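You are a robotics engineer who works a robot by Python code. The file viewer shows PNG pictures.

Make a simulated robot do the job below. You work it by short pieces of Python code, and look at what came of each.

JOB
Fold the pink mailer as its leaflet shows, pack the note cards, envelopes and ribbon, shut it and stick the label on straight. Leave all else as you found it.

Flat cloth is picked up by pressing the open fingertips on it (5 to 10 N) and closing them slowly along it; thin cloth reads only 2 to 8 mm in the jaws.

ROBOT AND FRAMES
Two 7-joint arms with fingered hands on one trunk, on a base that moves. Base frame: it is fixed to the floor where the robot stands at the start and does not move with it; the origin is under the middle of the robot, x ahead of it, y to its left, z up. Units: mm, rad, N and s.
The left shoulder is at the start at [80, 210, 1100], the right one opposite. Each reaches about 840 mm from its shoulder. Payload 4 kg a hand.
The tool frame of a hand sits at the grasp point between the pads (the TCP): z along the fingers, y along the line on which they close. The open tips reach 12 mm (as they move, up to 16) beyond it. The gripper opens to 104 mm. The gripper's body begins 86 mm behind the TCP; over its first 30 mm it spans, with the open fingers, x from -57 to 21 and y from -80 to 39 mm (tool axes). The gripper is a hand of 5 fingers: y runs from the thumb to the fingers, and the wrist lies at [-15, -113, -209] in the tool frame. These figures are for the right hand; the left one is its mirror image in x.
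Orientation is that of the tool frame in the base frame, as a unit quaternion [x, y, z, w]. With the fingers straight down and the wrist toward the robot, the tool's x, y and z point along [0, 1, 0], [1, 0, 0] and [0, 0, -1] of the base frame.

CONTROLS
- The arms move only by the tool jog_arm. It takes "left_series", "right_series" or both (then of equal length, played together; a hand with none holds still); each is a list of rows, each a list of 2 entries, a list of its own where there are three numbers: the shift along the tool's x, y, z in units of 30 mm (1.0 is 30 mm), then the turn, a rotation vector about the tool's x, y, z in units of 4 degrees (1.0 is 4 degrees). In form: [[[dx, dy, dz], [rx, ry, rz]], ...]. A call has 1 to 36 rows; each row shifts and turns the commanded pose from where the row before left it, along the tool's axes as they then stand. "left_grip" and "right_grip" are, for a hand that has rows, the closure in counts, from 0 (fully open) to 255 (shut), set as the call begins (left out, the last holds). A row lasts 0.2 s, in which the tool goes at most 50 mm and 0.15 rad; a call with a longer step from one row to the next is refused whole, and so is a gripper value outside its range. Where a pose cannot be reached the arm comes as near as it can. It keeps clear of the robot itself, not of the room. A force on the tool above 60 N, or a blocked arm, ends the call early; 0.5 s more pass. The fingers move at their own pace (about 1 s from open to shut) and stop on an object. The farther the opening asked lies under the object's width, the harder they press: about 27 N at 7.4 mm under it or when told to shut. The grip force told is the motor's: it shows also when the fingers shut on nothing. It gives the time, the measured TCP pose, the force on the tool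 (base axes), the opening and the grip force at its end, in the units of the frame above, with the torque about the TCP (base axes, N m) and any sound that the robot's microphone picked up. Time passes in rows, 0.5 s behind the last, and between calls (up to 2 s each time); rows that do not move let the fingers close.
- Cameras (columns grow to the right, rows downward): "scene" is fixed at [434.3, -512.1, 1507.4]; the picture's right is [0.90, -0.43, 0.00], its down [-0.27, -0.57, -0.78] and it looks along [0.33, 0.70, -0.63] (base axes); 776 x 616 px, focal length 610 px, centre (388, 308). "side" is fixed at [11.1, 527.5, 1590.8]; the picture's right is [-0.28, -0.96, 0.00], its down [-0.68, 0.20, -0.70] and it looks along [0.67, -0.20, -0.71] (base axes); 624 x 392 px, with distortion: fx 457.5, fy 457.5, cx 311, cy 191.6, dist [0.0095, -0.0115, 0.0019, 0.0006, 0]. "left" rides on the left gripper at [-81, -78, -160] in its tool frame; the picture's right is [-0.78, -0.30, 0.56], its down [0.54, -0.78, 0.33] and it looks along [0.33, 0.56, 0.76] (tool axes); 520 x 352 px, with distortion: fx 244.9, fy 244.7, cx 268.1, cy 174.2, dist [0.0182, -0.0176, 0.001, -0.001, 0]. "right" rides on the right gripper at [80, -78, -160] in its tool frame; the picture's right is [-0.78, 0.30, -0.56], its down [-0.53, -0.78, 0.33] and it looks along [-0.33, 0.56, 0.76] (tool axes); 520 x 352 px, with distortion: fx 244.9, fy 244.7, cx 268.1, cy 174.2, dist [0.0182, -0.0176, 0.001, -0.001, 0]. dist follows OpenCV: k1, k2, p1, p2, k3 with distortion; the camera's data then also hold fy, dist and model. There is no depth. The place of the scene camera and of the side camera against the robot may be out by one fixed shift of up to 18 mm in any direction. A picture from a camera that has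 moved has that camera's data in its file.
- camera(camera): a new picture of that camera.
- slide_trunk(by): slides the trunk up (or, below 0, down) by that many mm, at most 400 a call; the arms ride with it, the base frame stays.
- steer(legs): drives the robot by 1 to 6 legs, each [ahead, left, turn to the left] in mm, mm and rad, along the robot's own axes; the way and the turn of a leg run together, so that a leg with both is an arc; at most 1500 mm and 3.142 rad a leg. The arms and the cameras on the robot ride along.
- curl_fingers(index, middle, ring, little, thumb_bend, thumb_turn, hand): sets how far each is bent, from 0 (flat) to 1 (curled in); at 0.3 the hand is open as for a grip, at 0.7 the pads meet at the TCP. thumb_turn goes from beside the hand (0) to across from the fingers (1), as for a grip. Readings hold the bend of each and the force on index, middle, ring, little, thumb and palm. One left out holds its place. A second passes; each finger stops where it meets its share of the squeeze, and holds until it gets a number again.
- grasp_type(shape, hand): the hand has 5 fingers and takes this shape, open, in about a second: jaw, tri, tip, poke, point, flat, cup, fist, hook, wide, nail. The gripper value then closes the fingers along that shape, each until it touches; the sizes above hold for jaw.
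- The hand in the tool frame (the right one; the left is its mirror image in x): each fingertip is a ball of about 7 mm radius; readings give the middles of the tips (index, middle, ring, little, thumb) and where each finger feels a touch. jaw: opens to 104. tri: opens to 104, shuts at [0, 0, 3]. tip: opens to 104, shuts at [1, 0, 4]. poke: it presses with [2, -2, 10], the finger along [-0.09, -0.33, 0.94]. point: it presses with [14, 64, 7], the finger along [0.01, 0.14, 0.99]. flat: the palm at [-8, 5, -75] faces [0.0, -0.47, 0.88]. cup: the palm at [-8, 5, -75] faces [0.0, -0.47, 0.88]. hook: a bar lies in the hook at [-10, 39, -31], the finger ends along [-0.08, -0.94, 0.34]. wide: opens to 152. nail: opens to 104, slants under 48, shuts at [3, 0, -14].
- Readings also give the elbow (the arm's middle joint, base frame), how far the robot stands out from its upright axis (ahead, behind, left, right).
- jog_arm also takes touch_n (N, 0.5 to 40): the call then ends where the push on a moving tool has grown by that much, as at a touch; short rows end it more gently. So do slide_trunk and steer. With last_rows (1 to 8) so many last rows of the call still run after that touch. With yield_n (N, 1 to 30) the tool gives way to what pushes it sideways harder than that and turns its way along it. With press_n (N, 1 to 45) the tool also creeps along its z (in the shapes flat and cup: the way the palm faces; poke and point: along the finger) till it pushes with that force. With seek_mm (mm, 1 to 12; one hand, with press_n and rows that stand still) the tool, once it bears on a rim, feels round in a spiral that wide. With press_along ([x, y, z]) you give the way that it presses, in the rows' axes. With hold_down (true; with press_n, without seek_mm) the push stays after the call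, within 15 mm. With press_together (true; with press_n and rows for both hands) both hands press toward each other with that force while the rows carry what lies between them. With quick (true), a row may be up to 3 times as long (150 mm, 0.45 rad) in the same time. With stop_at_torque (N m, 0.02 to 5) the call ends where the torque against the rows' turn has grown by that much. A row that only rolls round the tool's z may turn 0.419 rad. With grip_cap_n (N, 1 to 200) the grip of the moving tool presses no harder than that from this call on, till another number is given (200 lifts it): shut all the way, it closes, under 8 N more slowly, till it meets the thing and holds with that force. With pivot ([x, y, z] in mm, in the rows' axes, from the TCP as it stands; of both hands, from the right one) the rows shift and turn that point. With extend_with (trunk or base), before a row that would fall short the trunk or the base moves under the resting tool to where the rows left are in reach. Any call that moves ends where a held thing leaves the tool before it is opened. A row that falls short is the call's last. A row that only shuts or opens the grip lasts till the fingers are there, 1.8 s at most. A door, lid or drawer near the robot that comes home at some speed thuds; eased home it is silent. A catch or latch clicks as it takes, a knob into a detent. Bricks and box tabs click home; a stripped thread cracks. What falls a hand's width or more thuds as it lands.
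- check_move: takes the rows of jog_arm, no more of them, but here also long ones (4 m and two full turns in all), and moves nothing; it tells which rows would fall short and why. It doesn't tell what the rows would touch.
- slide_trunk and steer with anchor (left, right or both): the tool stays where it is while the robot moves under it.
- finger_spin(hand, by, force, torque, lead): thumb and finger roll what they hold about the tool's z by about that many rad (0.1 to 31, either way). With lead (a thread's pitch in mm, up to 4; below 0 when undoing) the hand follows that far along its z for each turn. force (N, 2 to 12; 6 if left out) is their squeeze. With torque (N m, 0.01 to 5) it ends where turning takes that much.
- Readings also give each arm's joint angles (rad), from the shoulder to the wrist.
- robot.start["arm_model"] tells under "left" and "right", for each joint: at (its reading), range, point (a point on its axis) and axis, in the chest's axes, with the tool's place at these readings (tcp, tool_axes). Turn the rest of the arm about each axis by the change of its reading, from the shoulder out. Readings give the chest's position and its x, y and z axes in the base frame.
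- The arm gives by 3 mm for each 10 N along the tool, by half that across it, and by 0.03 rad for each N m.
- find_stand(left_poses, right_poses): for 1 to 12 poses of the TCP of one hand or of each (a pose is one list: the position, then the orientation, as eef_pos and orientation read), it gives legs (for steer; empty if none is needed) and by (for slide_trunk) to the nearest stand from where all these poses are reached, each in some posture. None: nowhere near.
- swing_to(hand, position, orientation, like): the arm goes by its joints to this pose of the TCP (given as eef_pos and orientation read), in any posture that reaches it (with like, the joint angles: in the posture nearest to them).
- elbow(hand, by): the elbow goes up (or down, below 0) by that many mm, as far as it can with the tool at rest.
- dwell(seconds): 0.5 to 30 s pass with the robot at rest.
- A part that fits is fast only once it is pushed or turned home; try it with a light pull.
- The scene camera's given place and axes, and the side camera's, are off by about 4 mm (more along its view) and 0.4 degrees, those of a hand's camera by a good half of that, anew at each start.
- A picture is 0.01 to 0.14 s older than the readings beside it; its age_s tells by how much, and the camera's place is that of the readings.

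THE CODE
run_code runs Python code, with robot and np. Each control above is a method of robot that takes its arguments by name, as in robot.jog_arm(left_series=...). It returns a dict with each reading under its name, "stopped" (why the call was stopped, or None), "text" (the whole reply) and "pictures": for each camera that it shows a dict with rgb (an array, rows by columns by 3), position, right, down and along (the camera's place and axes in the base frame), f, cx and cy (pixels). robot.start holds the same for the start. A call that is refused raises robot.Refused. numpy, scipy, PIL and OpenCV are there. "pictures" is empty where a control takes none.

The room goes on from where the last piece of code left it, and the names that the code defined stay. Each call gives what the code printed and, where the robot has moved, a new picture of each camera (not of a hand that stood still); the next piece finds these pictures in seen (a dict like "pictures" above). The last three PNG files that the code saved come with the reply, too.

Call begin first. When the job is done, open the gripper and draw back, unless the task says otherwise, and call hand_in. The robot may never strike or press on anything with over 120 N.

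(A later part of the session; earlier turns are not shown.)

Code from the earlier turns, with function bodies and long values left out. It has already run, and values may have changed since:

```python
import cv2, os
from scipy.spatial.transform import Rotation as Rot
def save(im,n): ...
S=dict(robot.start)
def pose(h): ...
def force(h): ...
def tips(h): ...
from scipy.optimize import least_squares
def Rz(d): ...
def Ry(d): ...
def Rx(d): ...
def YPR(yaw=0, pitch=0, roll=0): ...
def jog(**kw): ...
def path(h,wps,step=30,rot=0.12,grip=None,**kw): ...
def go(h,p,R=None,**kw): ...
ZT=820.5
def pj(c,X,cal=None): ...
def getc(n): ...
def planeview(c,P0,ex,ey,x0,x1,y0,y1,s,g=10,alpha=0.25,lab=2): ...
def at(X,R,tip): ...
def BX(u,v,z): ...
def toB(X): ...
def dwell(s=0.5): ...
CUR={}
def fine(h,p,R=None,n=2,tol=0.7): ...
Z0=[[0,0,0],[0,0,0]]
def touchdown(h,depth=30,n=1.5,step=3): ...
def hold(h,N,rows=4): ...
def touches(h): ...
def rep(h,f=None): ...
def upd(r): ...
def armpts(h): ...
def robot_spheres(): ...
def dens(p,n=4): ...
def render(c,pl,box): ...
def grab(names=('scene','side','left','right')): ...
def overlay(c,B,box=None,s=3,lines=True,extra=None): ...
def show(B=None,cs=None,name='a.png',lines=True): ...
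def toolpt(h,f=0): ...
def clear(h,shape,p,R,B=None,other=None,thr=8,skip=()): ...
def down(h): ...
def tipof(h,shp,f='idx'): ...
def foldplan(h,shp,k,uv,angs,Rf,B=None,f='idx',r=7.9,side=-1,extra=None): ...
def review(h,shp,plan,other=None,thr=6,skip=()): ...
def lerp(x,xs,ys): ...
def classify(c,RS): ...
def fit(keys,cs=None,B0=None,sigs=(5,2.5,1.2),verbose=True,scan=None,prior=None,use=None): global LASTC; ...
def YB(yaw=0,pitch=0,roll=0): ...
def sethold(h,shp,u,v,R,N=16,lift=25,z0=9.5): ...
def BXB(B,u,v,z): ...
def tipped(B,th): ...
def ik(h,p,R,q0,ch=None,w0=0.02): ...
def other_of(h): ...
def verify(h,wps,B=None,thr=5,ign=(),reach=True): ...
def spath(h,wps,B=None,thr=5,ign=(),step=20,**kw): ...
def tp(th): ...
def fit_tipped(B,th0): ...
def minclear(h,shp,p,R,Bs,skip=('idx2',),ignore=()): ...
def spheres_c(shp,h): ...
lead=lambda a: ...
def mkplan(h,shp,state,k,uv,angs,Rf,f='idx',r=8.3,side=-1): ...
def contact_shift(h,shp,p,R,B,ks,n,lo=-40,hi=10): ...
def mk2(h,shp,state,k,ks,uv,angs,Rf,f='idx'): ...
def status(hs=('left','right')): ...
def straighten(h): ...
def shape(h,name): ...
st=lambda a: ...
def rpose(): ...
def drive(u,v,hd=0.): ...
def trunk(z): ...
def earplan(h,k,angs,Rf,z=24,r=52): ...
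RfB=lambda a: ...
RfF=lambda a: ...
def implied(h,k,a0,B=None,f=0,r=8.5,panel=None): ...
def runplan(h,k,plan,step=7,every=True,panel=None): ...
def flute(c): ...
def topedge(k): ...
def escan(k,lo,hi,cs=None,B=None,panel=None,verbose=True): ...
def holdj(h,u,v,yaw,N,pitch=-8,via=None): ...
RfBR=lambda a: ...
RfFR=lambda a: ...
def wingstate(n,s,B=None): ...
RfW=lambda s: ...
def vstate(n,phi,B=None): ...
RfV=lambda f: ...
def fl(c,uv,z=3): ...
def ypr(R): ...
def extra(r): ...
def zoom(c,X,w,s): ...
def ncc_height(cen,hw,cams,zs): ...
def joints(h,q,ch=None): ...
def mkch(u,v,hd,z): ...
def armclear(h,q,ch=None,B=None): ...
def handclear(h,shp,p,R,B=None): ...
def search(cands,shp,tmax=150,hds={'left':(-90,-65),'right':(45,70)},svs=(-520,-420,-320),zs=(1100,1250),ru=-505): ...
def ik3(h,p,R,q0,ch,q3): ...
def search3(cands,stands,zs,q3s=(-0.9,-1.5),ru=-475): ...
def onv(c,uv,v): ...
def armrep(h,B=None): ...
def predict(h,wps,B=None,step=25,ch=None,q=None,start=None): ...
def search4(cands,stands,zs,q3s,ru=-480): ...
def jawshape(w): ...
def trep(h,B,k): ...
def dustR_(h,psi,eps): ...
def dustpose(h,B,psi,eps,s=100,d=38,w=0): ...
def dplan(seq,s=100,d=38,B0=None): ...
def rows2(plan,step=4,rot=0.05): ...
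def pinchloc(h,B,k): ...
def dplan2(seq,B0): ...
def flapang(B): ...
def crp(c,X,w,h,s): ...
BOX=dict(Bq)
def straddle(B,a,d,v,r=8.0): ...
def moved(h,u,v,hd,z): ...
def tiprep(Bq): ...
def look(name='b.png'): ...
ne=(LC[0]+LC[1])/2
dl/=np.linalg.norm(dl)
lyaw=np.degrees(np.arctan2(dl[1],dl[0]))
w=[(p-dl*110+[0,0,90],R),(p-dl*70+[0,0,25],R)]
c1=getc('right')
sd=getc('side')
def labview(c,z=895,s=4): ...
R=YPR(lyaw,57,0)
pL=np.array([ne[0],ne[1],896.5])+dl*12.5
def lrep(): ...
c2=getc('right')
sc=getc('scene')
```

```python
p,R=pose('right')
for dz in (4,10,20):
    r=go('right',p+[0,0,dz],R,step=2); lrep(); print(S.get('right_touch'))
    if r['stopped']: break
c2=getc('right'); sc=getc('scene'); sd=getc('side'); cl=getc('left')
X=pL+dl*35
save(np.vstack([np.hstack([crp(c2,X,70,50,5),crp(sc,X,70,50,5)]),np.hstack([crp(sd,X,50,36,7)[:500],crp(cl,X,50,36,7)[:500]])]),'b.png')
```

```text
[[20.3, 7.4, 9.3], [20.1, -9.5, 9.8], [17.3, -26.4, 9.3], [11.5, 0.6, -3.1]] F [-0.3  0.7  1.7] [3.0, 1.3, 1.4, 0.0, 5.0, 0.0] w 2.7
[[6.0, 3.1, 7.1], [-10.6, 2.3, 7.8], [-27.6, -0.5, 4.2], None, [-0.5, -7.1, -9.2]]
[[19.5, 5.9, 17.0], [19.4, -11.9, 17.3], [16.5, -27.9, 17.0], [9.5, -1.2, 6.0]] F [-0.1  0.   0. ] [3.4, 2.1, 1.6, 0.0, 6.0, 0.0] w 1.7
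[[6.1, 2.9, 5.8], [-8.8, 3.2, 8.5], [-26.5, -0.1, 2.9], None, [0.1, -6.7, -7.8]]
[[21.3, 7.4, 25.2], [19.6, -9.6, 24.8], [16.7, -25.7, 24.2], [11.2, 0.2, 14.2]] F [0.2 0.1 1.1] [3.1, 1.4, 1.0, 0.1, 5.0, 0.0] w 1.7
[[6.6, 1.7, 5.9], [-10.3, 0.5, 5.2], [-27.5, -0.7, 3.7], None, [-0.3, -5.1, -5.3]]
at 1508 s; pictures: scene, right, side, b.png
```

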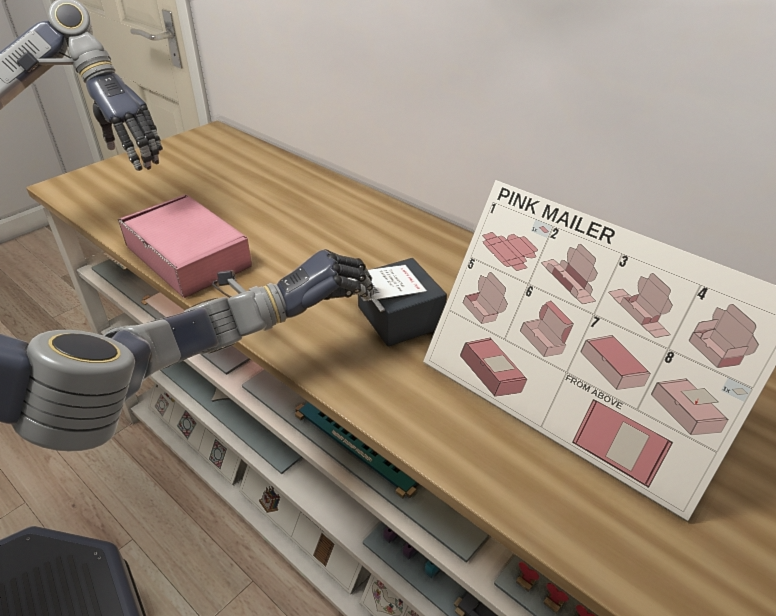

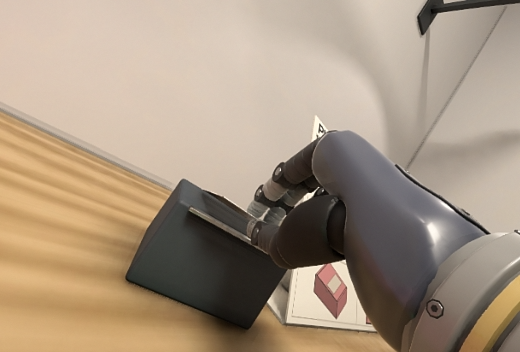

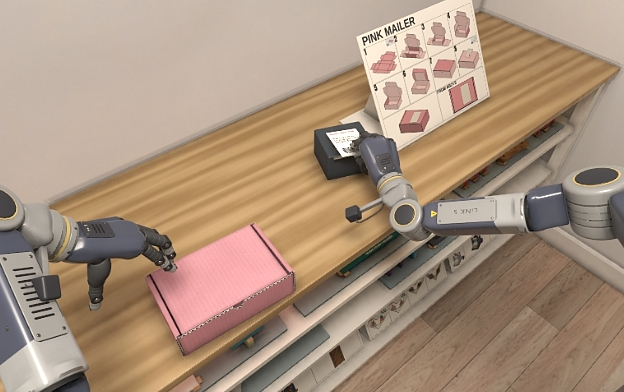

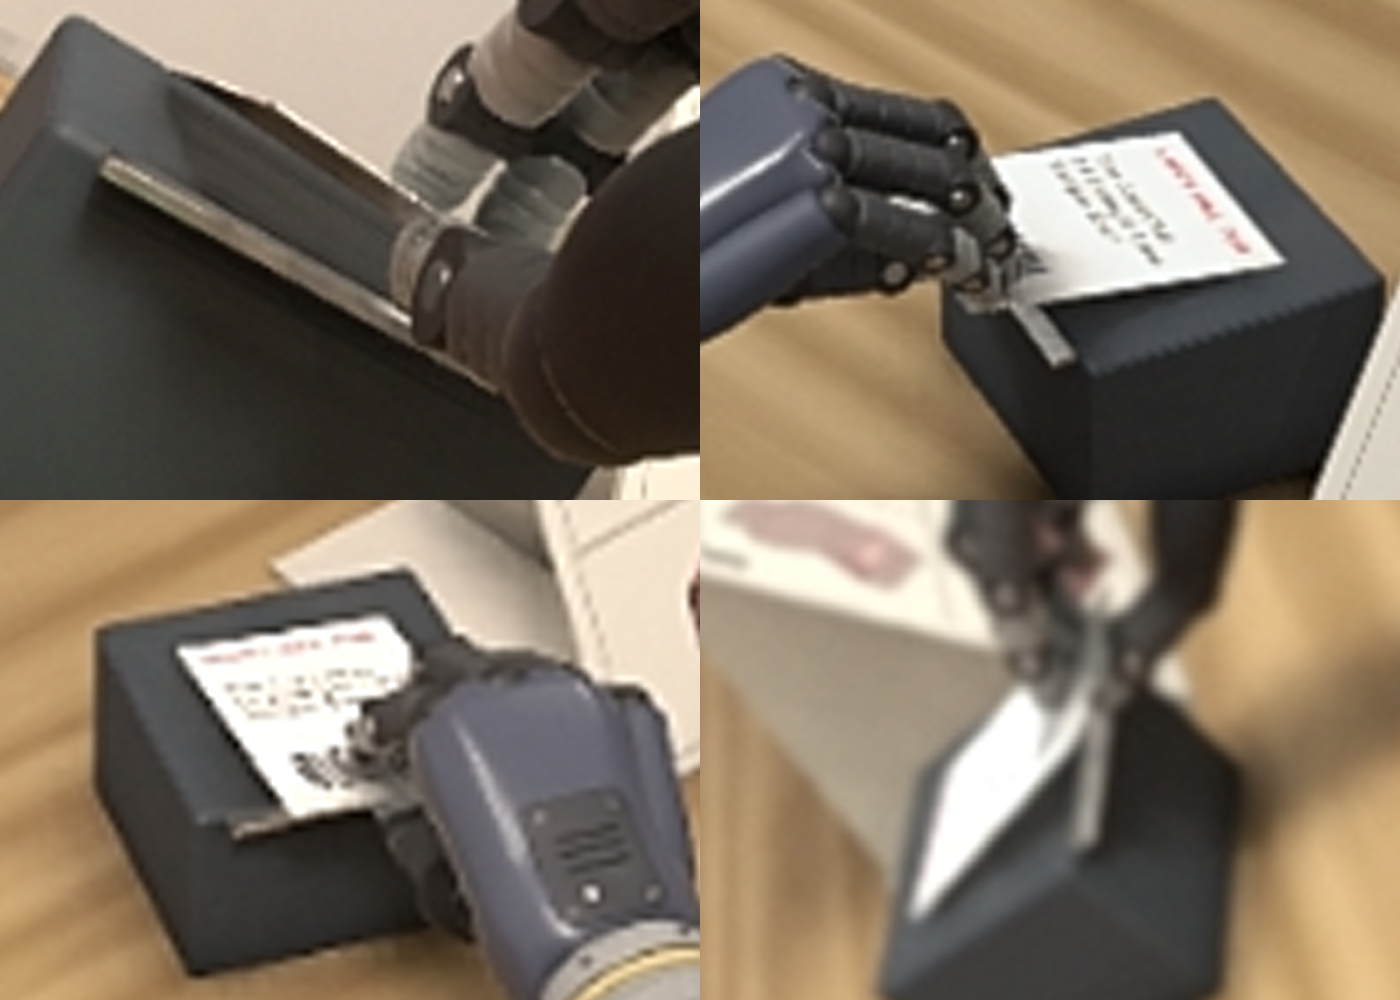

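```python
p,R=pose('right')
w=[(p+[0,0,25],YPR(lyaw,60,0)),(p+[0,0,55],YPR(lyaw,68,0)),(p+[0,0,85]-dl*20,YPR(lyaw,74,0))]
predict('right',w)
r=path('right',w,step=5,rot=0.03); lrep(); print(S.get('right_touch')); armrep('right')
c2=getc('right'); sc=getc('scene'); sd=getc('side'); cl=getc('left')
X=pose('right')[0]+dl*35
save(np.vstack([np.hstack([crp(c2,X,70,50,5),crp(sc,X,70,50,5)]),np.hstack([crp(sd,X,50,36,7)[:500],crp(cl,X,50,36,7)[:500]])]),'b.png')
```

```text
pred {'err': -0.0, 'h_printer': 26.2} q [ 0.46  1.15 -1.92  1.12 -0.93 -1.22  2.3 ] elb [-495. -456. 1083.]
[[-2.3, 7.0, 112.2], [-4.0, -10.2, 111.6], [-7.6, -26.6, 110.3], [-7.5, 0.1, 100.6]] F [-0.2 -0.8  0.7] [2.8, 0.6, 0.5, 0.0, 4.0, 0.0] w 0.2
[[6.9, 0.8, 3.9], [-10.1, -1.3, 2.3], [-27.7, -3.5, 0.9], None, [0.0, -0.4, 1.8]]
right [ -55. -369. 1002.] q [ 0.47  1.15 -1.93  1.14 -0.92 -1.24  2.3 ] elb [-495. -458. 1085.] arm {} hand {}
at 1512 s; pictures: scene, right, side, b.png
```

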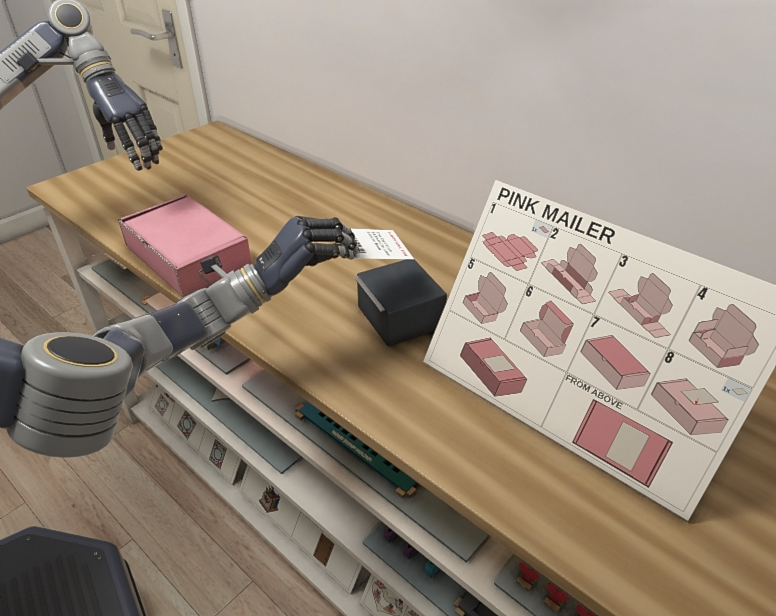

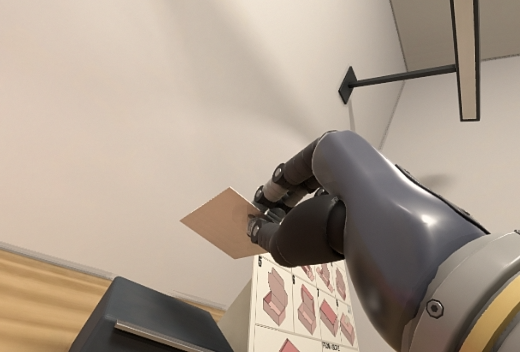

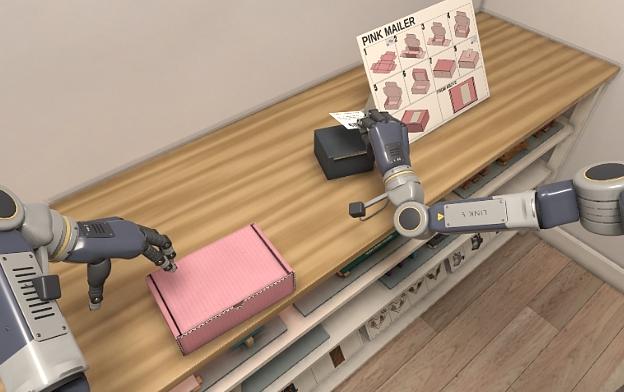

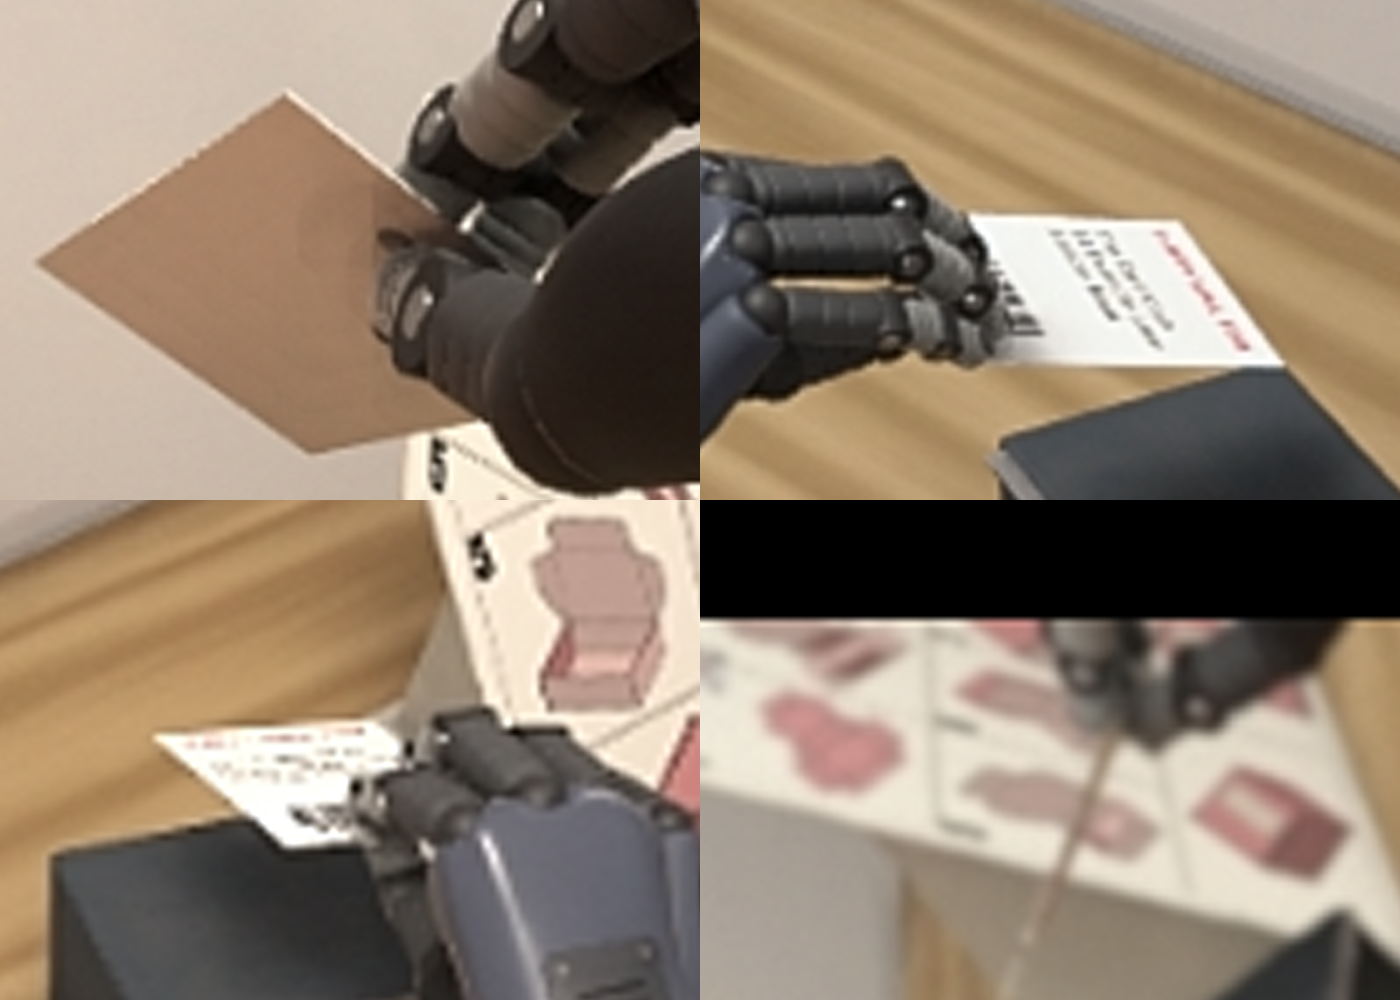

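```python
def uncrp(c,X,w,h,s,xy): uv=pj(c,X)[0]; return np.array([xy[0]/s+uv[0]-w,xy[1]/s+uv[1]-h])
LW,LL=76.,114.
# label frame: x along length (far +), y left, z up ; origin centre
LCN={'NL':(-LL/2,LW/2),'NR':(-LL/2,-LW/2),'FR':(LL/2,-LW/2),'FL':(LL/2,LW/2)}
obs=[(c2,'NL',uncrp(c2,X,70,50,5,(288,92))),(c2,'FL',uncrp(c2,X,70,50,5,(36,262))),(c2,'FR',uncrp(c2,X,70,50,5,(312,455))),
     (sc,'FL',uncrp(sc,X,70,50,5,(477,221))),(sc,'FR',uncrp(sc,X,70,50,5,(584,366))),
     (sd,'FL',uncrp(sd,X,50,36,7,(153,233))),(sd,'FR',uncrp(sd,X,50,36,7,(372,221))),(sd,'NL',uncrp(sd,X,50,36,7,(283,348)))]
def lpose(x): return np.array(x[:3]),Rz(x[3])@Ry(x[4])@Rx(x[5])
def res(x):
    t,Q=lpose(x); return np.concatenate([(pj(c,t+Q@np.array([*LCN[k],0]))[0]-uv)*(1.5 if c['name']=='right' else 1) for c,k,uv in obs])
p,R=pose('right')
o=least_squares(res,[*(p+dl*45-[0,0,15]),lyaw,18,0]); print(o.x.round(1),o.fun.round(1))
t,Q=lpose(o.x); LT=(R.T@(t-p),R.T@Q)
print('in tool',LT[0].round(1),LT[1].round(3))
print('pinch in label',(Q.T@(tips('right')[[0,1,2,4]]-t).T).T.round(1))
```

```text
[ -15.4 -384.5  988.5  -20.2   18.1    7.5] [-0.4  0.1 -0.4  0.1 -0.1  0.4 -0.2 -0.7 -0.5 -0.8  1.1 -0.2  1.  -0.5  1.6 -1.1]
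in tool [-0.2 -1.7 44.4] [[ 0.02  0.99 -0.12]
 [-0.04  0.12  0.99]
 [ 1.   -0.01  0.04]]
pinch in label [[-40.3   8.    4.9]
 [-42.   -9.2   6.1]
 [-45.3 -25.8   5.7]
 [-41.7  -0.4  -6.7]]
at 1512 s; pictures: none, as the robot has not moved
```

```python
VL=-19.8; ZL=65.7
def handfor(slope,lift=0,du=0,dv=0,dyaw=0,LT_=None):
    lt=LT_ or LT
    Q=Rz(BOX['yaw']+dyaw)@Ry(slope); far=BX(57+du,VL+dv,ZL+0.3+lift); t=far-Q@np.array([LL/2,0,0])
    R=Q@lt[1].T; return t-R@lt[0],R
Rpin=YB(-83,0,0); ppin=BX(51,VL,ZL+3+7+4)
for sl in (24,20,17,15):
    p_,R_=handfor(sl); print(sl,toB(p_).round(1),clear('right','jaw3',p_,R_,BOX,('left','jaw36',ppin,Rpin),thr=20),handclear('right','jaw3',p_,R_)['table'])
print(clear('left','jaw36',ppin,Rpin,BOX,None,thr=10),[toB(ppin+Rpin@tipof('left','jaw36',f)).round(1) for f in ('idx','mid','thb')])
for (u,v,hd,z) in ((-660,0,-15,1220),(-640,20,-15,1230),(-660,30,-20,1200),(-680,0,-20,1200)):
    ch=mkch(u,v,hd,z); print(u,v,hd,z,moved('left',u,v,hd,z)[0].round(),moved('right',u,v,hd,z)[0].round())
    predict('left',[(ppin+[0,40,90],Rpin),(ppin,Rpin)],ch=ch,start=moved('left',u,v,hd,z))
    predict('right',[handfor(20,80),handfor(20)],ch=ch,start=moved('right',u,v,hd,z))
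```

```text
24 [-35.7 -18.8 107.1] {} 21.9
20 [-38.3 -18.8 100.6] {'front': ('thb1', 11.7), 'lid': ('thb1', 13.3), 'tuck': ('thb1', 13.3)} -1.0
17 [-40.  -18.8  95.5] {'front': ('thb1', 5.1), 'lid': ('thb1', 6.9), 'tuck': ('thb1', 6.9)} -18.2
15 [-41.  -18.8  92.1] {'front': ('thb1', 0.6), 'lid': ('thb1', 2.7), 'tuck': ('thb1', 2.7)} -29.6
{'back': ('mid2', 5.0), 'lid': ('mid2', 3.2)} [array([ 48.1, -45.3,  75.7]), array([ 65. , -43.3,  75.7]), array([47.8,  6. , 77.7])]
-660 0 -15 1220 [ -57.  191. 1015.] [   0. -339. 1022.]
pred {'err': -0.0, 'margin': 15} q [ 0.45  0.9  -0.65  1.05  1.1  -1.51 -1.09] elb [-311.  234. 1023.]
pred {'err': -0.0, 'margin': 37, 'h_table': -1.0} q [-0.2   0.84 -1.93  1.14 -0.98 -1.61  2.01] elb [-413. -258. 1025.]
-640 20 -15 1230 [ -37.  211. 1025.] [  20. -319. 1032.]
pred {'err': -0.0, 'margin': 15} q [ 0.42  0.84 -0.65  1.13  1.05 -1.5  -1.04] elb [-303.  247. 1018.]
pred {'err': -0.0, 'margin': 40, 'h_table': -1.0} q [-0.07  0.74 -1.93  1.2  -1.14 -1.59  1.98] elb [-419. -263. 1013.]
-660 30 -20 1200 [-43. 167. 995.] [ -32. -365. 1002.]
pred {'err': -0.0, 'margin': 15} q [ 0.51  0.9  -0.65  1.14  1.08 -1.54 -0.99] elb [-296.  248. 1002.]
pred {'err': -0.0, 'margin': 44, 'h_table': -1.0} q [-0.14  0.86 -1.93  1.22 -1.03 -1.53  1.99] elb [-435. -262. 1011.]
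-680 0 -20 1200 [-63. 137. 995.] [ -52. -395. 1002.]
pred {'err': -0.0, 'margin': 16} q [ 0.56  0.94 -0.65  1.05  1.12 -1.55 -1.08] elb [-309.  229. 1012.]
pred {'err': -0.0, 'margin': 43, 'h_table': -1.0} q [-0.32  0.94 -1.93  1.08 -0.88 -1.55  2.05] elb [-432. -252. 1030.]
at 1512 s; pictures: none, as the robot has not moved
```

```python
trunk(1220); drive(-665,0,-15)
w=[handfor(20,100,-10,-110),handfor(20,70),handfor(20,35)]
print(verify('right',w,BOX,thr=10))
r=path('right',w,step=12,rot=0.04); rep('right'); armrep('right')
cs=grab(['scene','side','left','right'])
p,R=pose('right'); t,Q=p+R@LT[0],R@LT[1]
def labshow(cs,t,Q,name='a.png'):
    ims=[]
    for c in cs:
        X=BX(0,-10,75); uv0=pj(c,X)[0]; 
        sca={'scene':5,'side':4.4,'left':2.2,'right':2.2}[c['name']]; w_,h_=350/sca,250/sca
        im=np.ascontiguousarray(cv2.resize(crp(c,X,w_,h_,sca),(700,500)))
        def px(Y): return ((pj(c,Y)-uv0+[w_,h_])*sca)
        for k in LCN: cv2.circle(im,tuple(int(round(a)) for a in px(t+Q@np.array([*LCN[k],0]))[0]),3,(0,0,255),1)
        for a in (-57,57):
            for b in (-38,38): cv2.circle(im,tuple(int(round(a_)) for a_ in px(BX(a,VL+b,ZL))[0]),2,(0,160,0),-1)
        for a,b in ((-73,-113),(-73,113),(73,113),(73,-113)): cv2.circle(im,tuple(int(round(a_)) for a_ in px(BX(a,b,65))[0]),3,(0,255,255),1)
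        ims.append(im)
    save(np.vstack([np.hstack(ims[:2]),np.hstack(ims[2:])]),name)
labshow(cs,t,Q)
```

```text
robot (array([-666.49,    0.52]), np.float64(-14.665069765733886))
True
right idx [-34.7 -11.3 137.3] thb [-39.7 -19.9 126.8] F [-0.3  0.7 -0.4] ff [3.0, 0.3, 0.7, 0.0, 4.1, 0.0] touch [[6.9, 0.7, 3.0], [-10.0, -0.8, 3.2], [-26.5, -2.8, -0.1], None, [0.4, -0.8, 2.1]]
right [-149.   10.  954.] q [-0.13  0.86 -1.89  1.28 -1.02 -1.59  1.91] elb [-414. -275. 1028.] arm {} hand {'table': 32.4}
at 1523 s; pictures: scene, right, left, side, a.png
```

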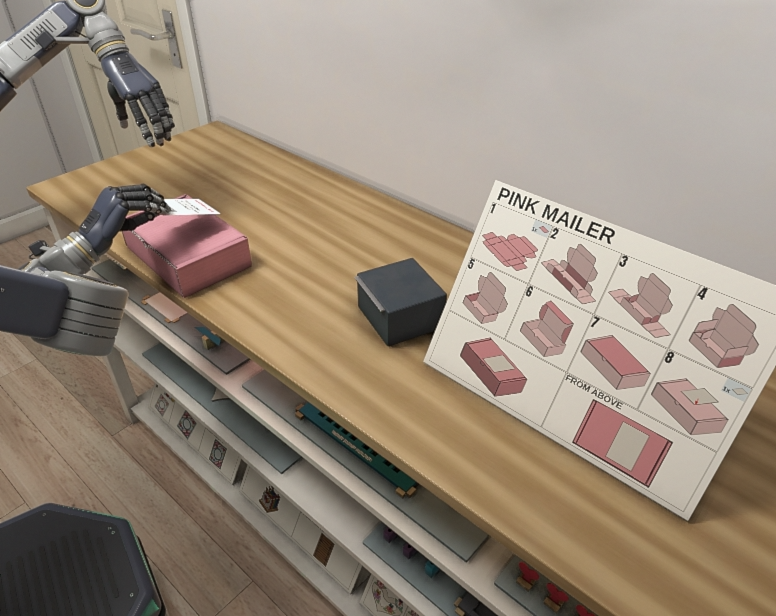

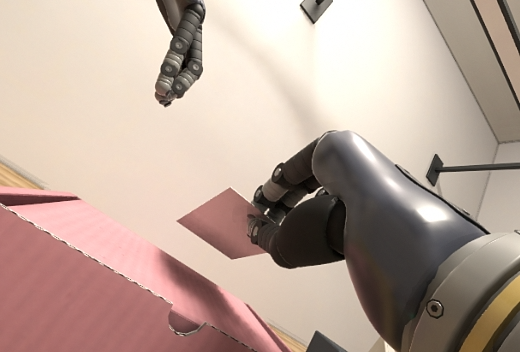

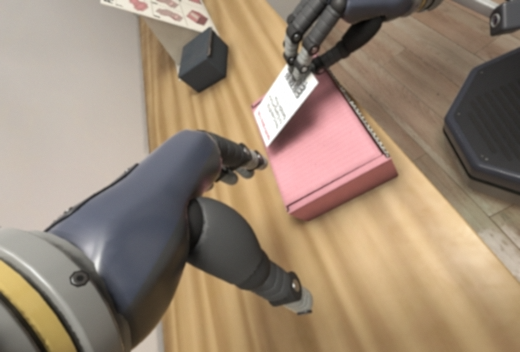

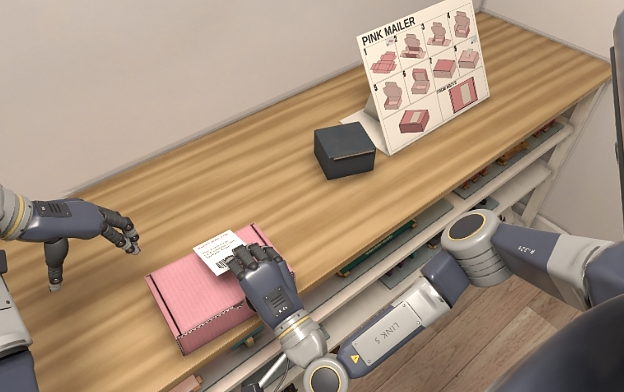

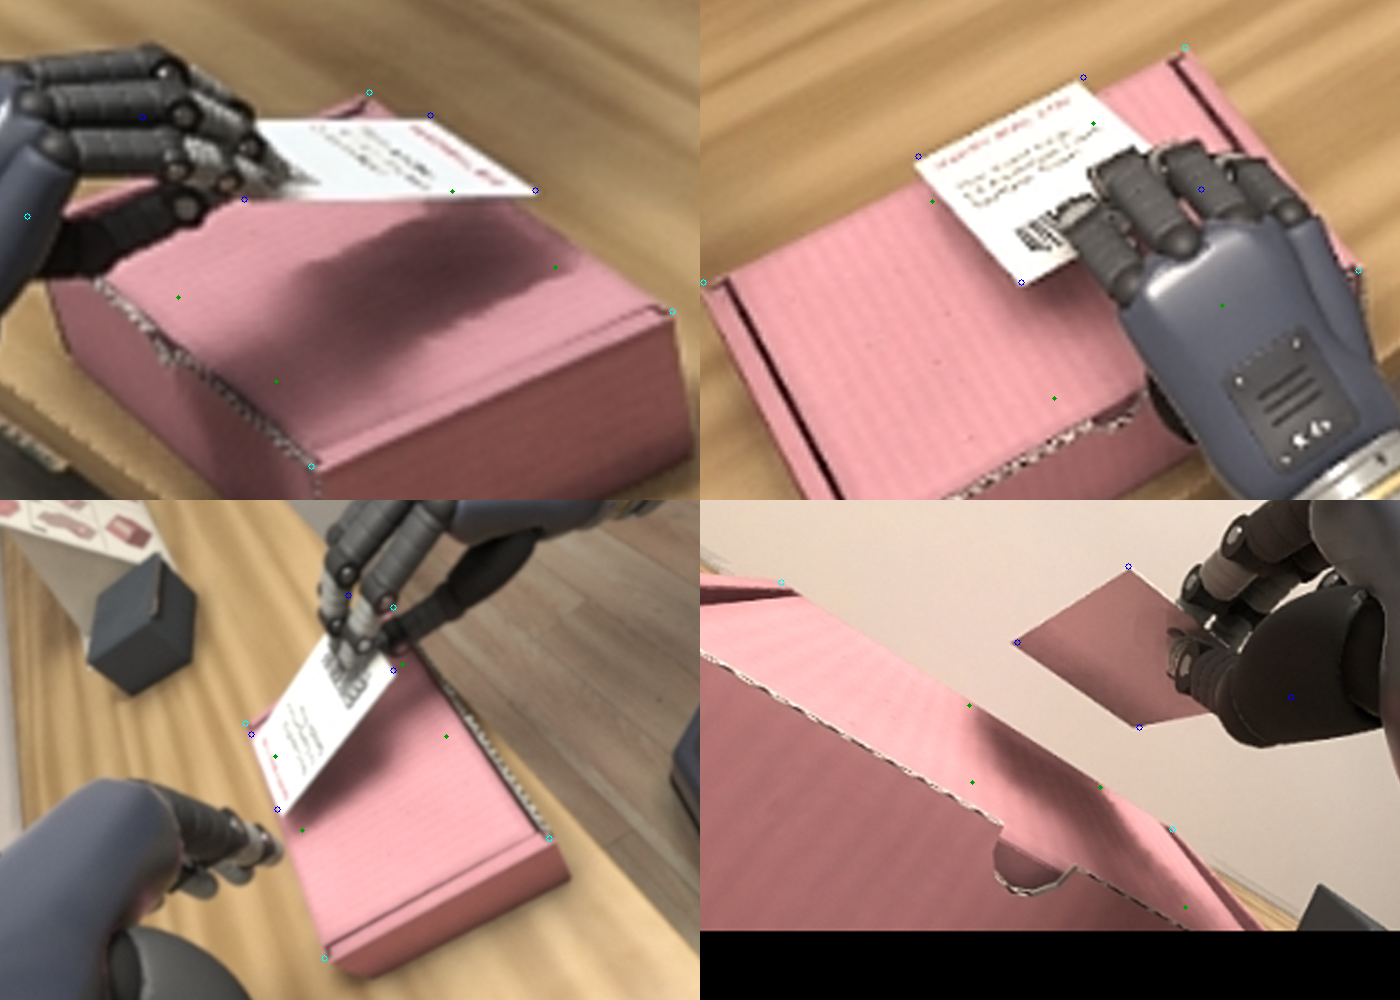

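```python
wl=[(ppin+[0,60,95],Rpin),(ppin+[5,10,50],Rpin)]
CUR['left']='jaw'
print(verify('left',wl,BOX,thr=10))
path('left',wl[:1],step=20,grip=166); CUR['left']='jaw36'
r=go('right',*handfor(20,7),step=5)
path('left',wl[1:],step=12); armrep('left'); rep('right')
cs=grab(['scene','side','left','right'])
p,R=pose('right'); t,Q=p+R@LT[0],R@LT[1]
labshow(cs,t,Q)
def plan(c,z=ZL,s=2.7): return planeview(c,BX(0,0,z),Rz(BOX['yaw'])@[0,-1,0],Rz(BOX['yaw'])@[-1,0,0],-130,130,-90,90,s,g=10,alpha=0.15)
save(np.vstack([np.hstack([plan(cs[0]),plan(cs[1])]),np.hstack([plan(cs[2]),plan(cs[3])])]),'b.png')
```

```text
True
left [-55.  14. 951.] q [ 0.52  1.05 -0.79  1.08  1.26 -1.54 -1.  ] elb [-295.  261. 1056.] arm {} hand {}
right idx [-31.5 -12.5 113.8] thb [-36.6 -18.9 104.2] F [0.2 0.2 0.6] ff [2.9, 0.7, 0.7, 0.1, 4.2, 0.0] touch [[7.7, -0.5, 3.4], [-10.3, -2.2, 2.6], [-26.8, -3.1, 0.9], None, [-0.8, -1.2, 2.0]]
at 1529 s; pictures: scene, right, left, side, a.png, b.png
```

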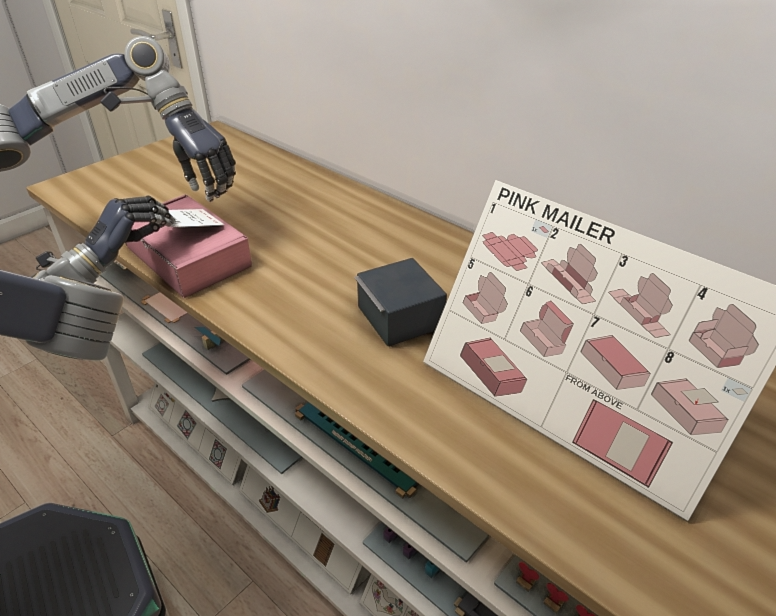

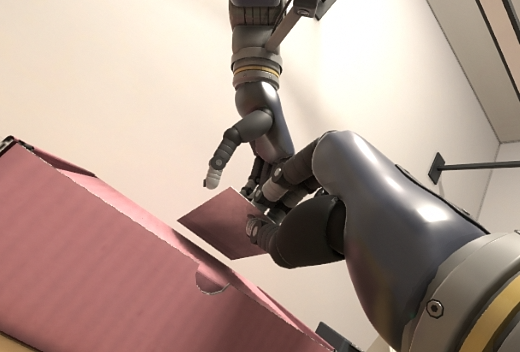

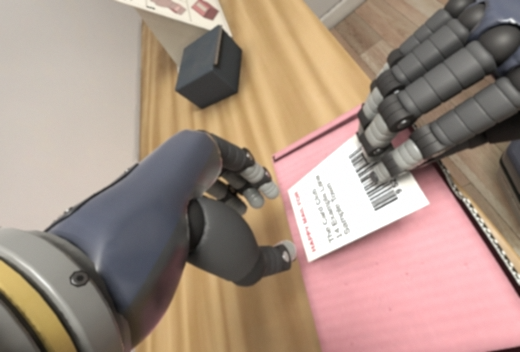

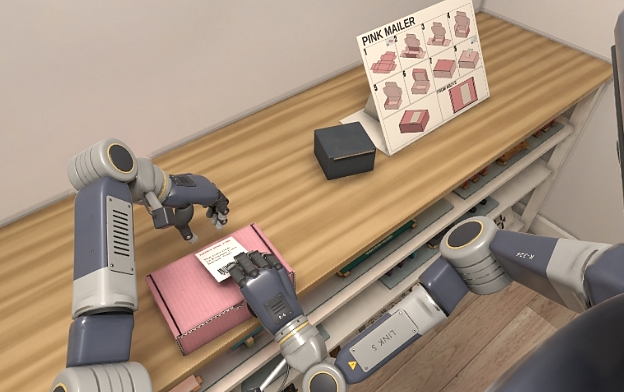

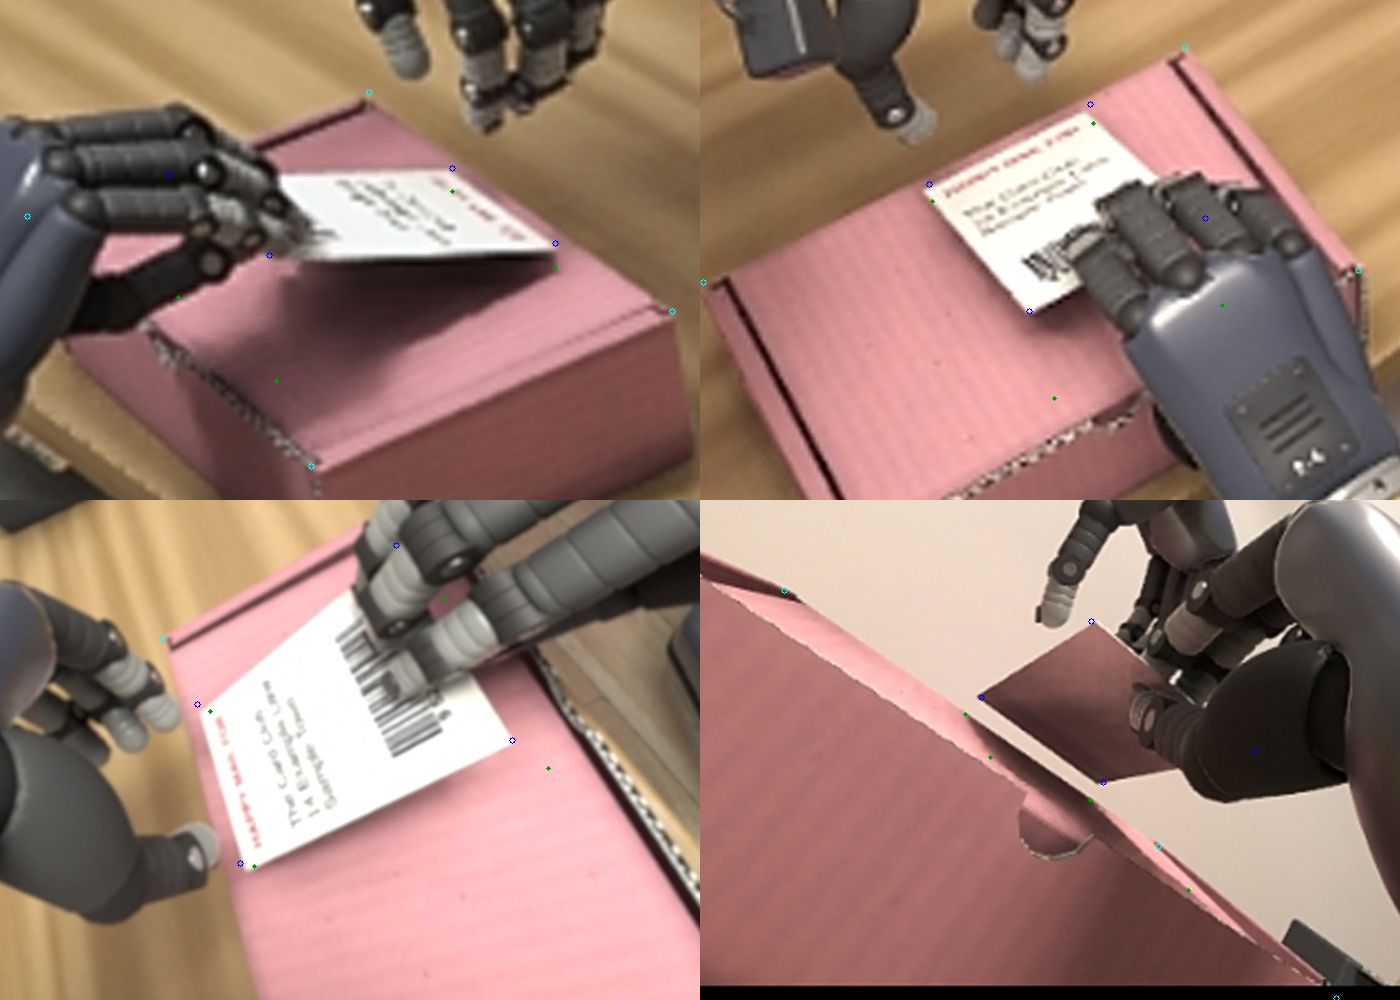

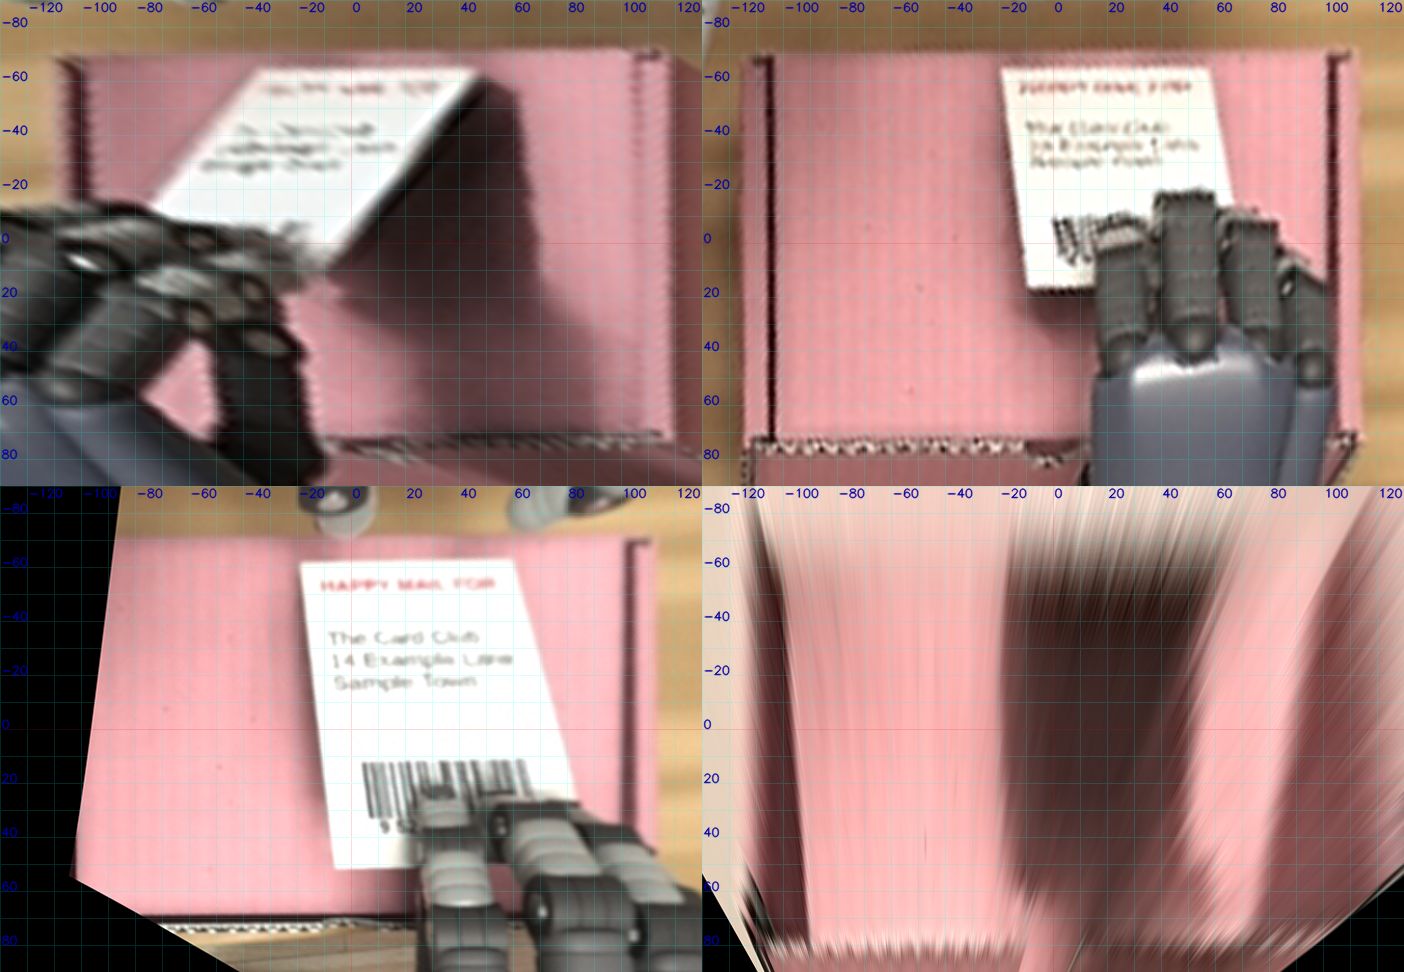

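```python
from scipy.ndimage import map_coordinates, gaussian_filter1d
def chan(c,k):
    a=c['rgb'].astype(np.float32)
    return {'w':(a[...,1]+a[...,2])/2,'pk':(a[...,2]-a[...,1])*2,'g':a.mean(-1)}[k]
def edgeobs(c,A,B_,inside,k,mode,n=14,rng=4,minv=6):
    # mode +1: brighter inside ; -1: darker inside ; 0: dark line
    I=chan(c,k); out=[]; RS=None
    for s in np.linspace(0,1,n):
        Xp=A+(B_-A)*s; u0=pj(c,Xp)[0]; d=pj(c,Xp+(B_-A)*0.01)[0]-u0; d/=np.linalg.norm(d); nn=np.array([-d[1],d[0]])
        if (pj(c,inside)[0]-u0)@nn<0: nn=-nn
        if not(6<u0[0]<I.shape[1]-6 and 6<u0[1]<I.shape[0]-6): continue
        ts=np.arange(-rng-1,rng+1.01,0.125); pr=np.mean([map_coordinates(I,[u0[1]+ts*nn[1]+e*d[1],u0[0]+ts*nn[0]+e*d[0]],order=1) for e in (-1.5,-.75,0,.75,1.5)],0)
        g=gaussian_filter1d(pr,6,order=1)*8*mode if mode else gaussian_filter1d(pr,6,order=2)*64
        i=8+int(np.argmax(g[8:-8]))
        if g[i]<minv or i in(8,len(g)-9): continue
        out.append((s,u0+nn*ts[i],nn))
    return out
def boxpt(b,u,v,dz=0): return Rz(b[2])@np.array([u,v,0.])+np.array([b[0],b[1],ZT+b[3]+dz])
def measure(cs,x0,b0,lab_edges,box_edges,fixflat=False,verbose=True):
    x=np.array(x0,float); b=np.array(b0,float); names=[c['name'] for c in cs]; sh=np.zeros((len(cs),2))
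    for it,rng in enumerate((5,3,2.5)):
        t,Q=lpose(x); O=[]
        for ci,c in enumerate(cs):
            for (a,bb,cams) in lab_edges:
                if c['name'] not in cams: continue
                A=np.array([*a,0.]); B_=np.array([*bb,0.]); und=c['name']=='right' and not fixflat
                for s,uv,nn in edgeobs(c,t+Q@A,t+Q@B_,t,'g' if und else 'w',-1 if und else 1,rng=rng): O.append((ci,'L',A+(B_-A)*s,uv,nn))
            for (a,bb,k,mode,cams) in box_edges:
                if c['name'] not in cams: continue
                for s,uv,nn in edgeobs(c,boxpt(b,*a),boxpt(b,*bb),boxpt(b,0,0),k,mode,n=24,rng=rng,minv=4): O.append((ci,'B',np.array(a)+(np.array(bb)-np.array(a))*s,uv,nn))
        def res(z):
            t,Q=lpose(z[:6]); b=z[6:10]; s_=z[10:10+2*len(cs)].reshape(-1,2); bl=z[10+2*len(cs):]
            r=[(pj(cs[ci],t+Q@q if kind=='L' else boxpt(b,*q))[0]+s_[ci]-uv)@nn-(bl[ci] if kind=='L' else 0) for ci,kind,q,uv,nn in O]
            pri=list(s_.ravel()*0.35)+list(bl*1.0)+[(b[3]-65)*0.5]
            if fixflat: pri+=[z[4]*3,z[5]*3,(z[2]-ZT-b[3]-0.3)*3]
            return np.array(r+pri)
        o=least_squares(res,np.concatenate([x,b,sh.ravel(),np.zeros(len(cs))]),loss='soft_l1',f_scale=0.4)
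        x,b,sh=o.x[:6],o.x[6:10],o.x[10:10+2*len(cs)].reshape(-1,2)
    t,Q=lpose(x); Qb=Rz(-b[2]); o0=np.array([b[0],b[1],ZT+b[3]])
    if verbose:
        print('n',len(O),'rms',np.sqrt(np.mean(o.fun[:len(O)]**2)).round(2),'box',b.round(2),'shift',sh.round(1).tolist(),'bloom',o.x[10+2*len(cs):].round(2))
        print('label yaw rel',round(x[3]-b[2],2),'slope',round(x[4],2),'roll',round(x[5],2),'centre',(Qb@(t-o0)).round(1),{k:(Qb@(t+Q@np.array([*LCN[k],0])-o0)).round(1).tolist() for k in LCN})
    return x,b
def xof(t,Q):
    e=Rot.from_matrix(Q).as_euler('ZYX',degrees=True); return [*t,*e]
LE=[((57,-33),(57,33),('scene','side','left','right')),((52,38),(-52,38),('side','left','right')),((52,38),(5,38),('scene',)),((52,-38),(12,-38),('scene','side','left','right')),((12,-38),(-15,-38),('scene','left')),((-57,35),(-57,20),('side','left'))]
BE=[((72.3,-95),(72.3,95),'pk',1,('side','scene','left')),((60,103.8),(-62,103.8),'g',0,('side',)),((60,-103.8),(-25,-103.8),'g',0,('side','left')),((60,113),(-62,113),'pk',1,('side',)),((60,-113),(-20,-113),'pk',1,('side','left'))]
x,b=measure(cs,xof(t,Q),[BOX['u'],BOX['v'],BOX['yaw'],65],LE,BE)
cs2=grab(['scene','side','left','right']); x2,b2=measure(cs2,x,b,LE,BE)
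```

```text
n 438 rms 0.39 box [-108.96   27.31   -4.37   67.78] shift [[0.4, 0.7], [0.4, 0.1], [0.0, -0.1], [1.2, 0.6]] bloom [ 0.37  0.13  0.27 -0.14]
label yaw rel 1.24 slope 20.77 roll 0.78 centre [  7.1 -20.4  26.1] {'NL': [-46.8, 16.4, 46.8], 'NR': [-45.5, -59.6, 45.8], 'FR': [61.0, -57.3, 5.4], 'FL': [59.7, 18.7, 6.4]}
n 438 rms 0.39 box [-109.     27.31   -4.36   67.81] shift [[0.4, 0.7], [0.4, 0.1], [0.0, -0.1], [1.1, 0.5]] bloom [ 0.35  0.14  0.21 -0.15]
label yaw rel 1.24 slope 20.78 roll 0.83 centre [  7.1 -20.5  26. ] {'NL': [-46.8, 16.4, 46.8], 'NR': [-45.5, -59.6, 45.7], 'FR': [61.1, -57.3, 5.3], 'FL': [59.8, 18.7, 6.3]}
at 1529 s; pictures: none, as the robot has not moved
```

```python
def correct(x,b,lift,slope=None):
    t,Q=lpose(x); p,R=pose('right'); lt=(R.T@(t-p),R.T@Q)
    Qd=Rz(b[2])@Ry(slope or x[4]); far=boxpt(b,57,VL,lift); td=far-Qd@np.array([LL/2,0,0])
    Rd=Qd@lt[1].T; return td-Rd@lt[0],Rd,lt
pd,Rd,lt=correct(x2,b2,2.0,20.3)
print((pd-pose('right')[0]).round(1))
go('right',pd,Rd,step=1.5,rot=0.01)
p,R=pose('right'); print('err',(p-pd).round(1),np.degrees(Rot.from_matrix(R@Rd.T).as_rotvec()).round(2)); rep('right')
cs=grab(['scene','side','left','right']); x,b=measure(cs,xof(p+R@lt[0],R@lt[1]),b2,LE,BE)
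save(np.vstack([np.hstack([plan(cs[0]),plan(cs[1])]),np.hstack([plan(cs[2]),cv2.resize(crp(cs[3],BX(57,VL,66),70,48.5,5),(702,486))])]),'b.png')
```

```text
[-3.6  1.9 -4.6]
err [ 0.3  1.1 -0.8] [-0.06 -0.06 -0.07]
right idx [-34.9  -9.9 108.3] thb [-40.1 -16.3  98.8] F [-0.3 -0.1  0.2] ff [2.9, 0.7, 0.7, 0.1, 4.2, 0.0] touch [[6.2, 1.2, 3.3], [-10.0, -2.2, 1.9], [-27.0, -4.5, -0.3], None, [0.0, -0.3, 2.3]]
n 438 rms 0.38 box [-109.18   27.41   -4.38   67.69] shift [[0.3, 0.6], [0.4, 0.1], [-0.2, -0.1], [0.6, 1.3]] bloom [ 0.41  0.1  -0.08 -0.18]
label yaw rel -0.03 slope 20.27 roll -0.02 centre [  3.7 -19.4  21. ] {'NL': [-49.8, 18.6, 40.7], 'NR': [-49.8, -57.4, 40.7], 'FR': [57.1, -57.4, 1.2], 'FL': [57.2, 18.6, 1.2]}
at 1530 s; pictures: scene, right, side, b.png
```

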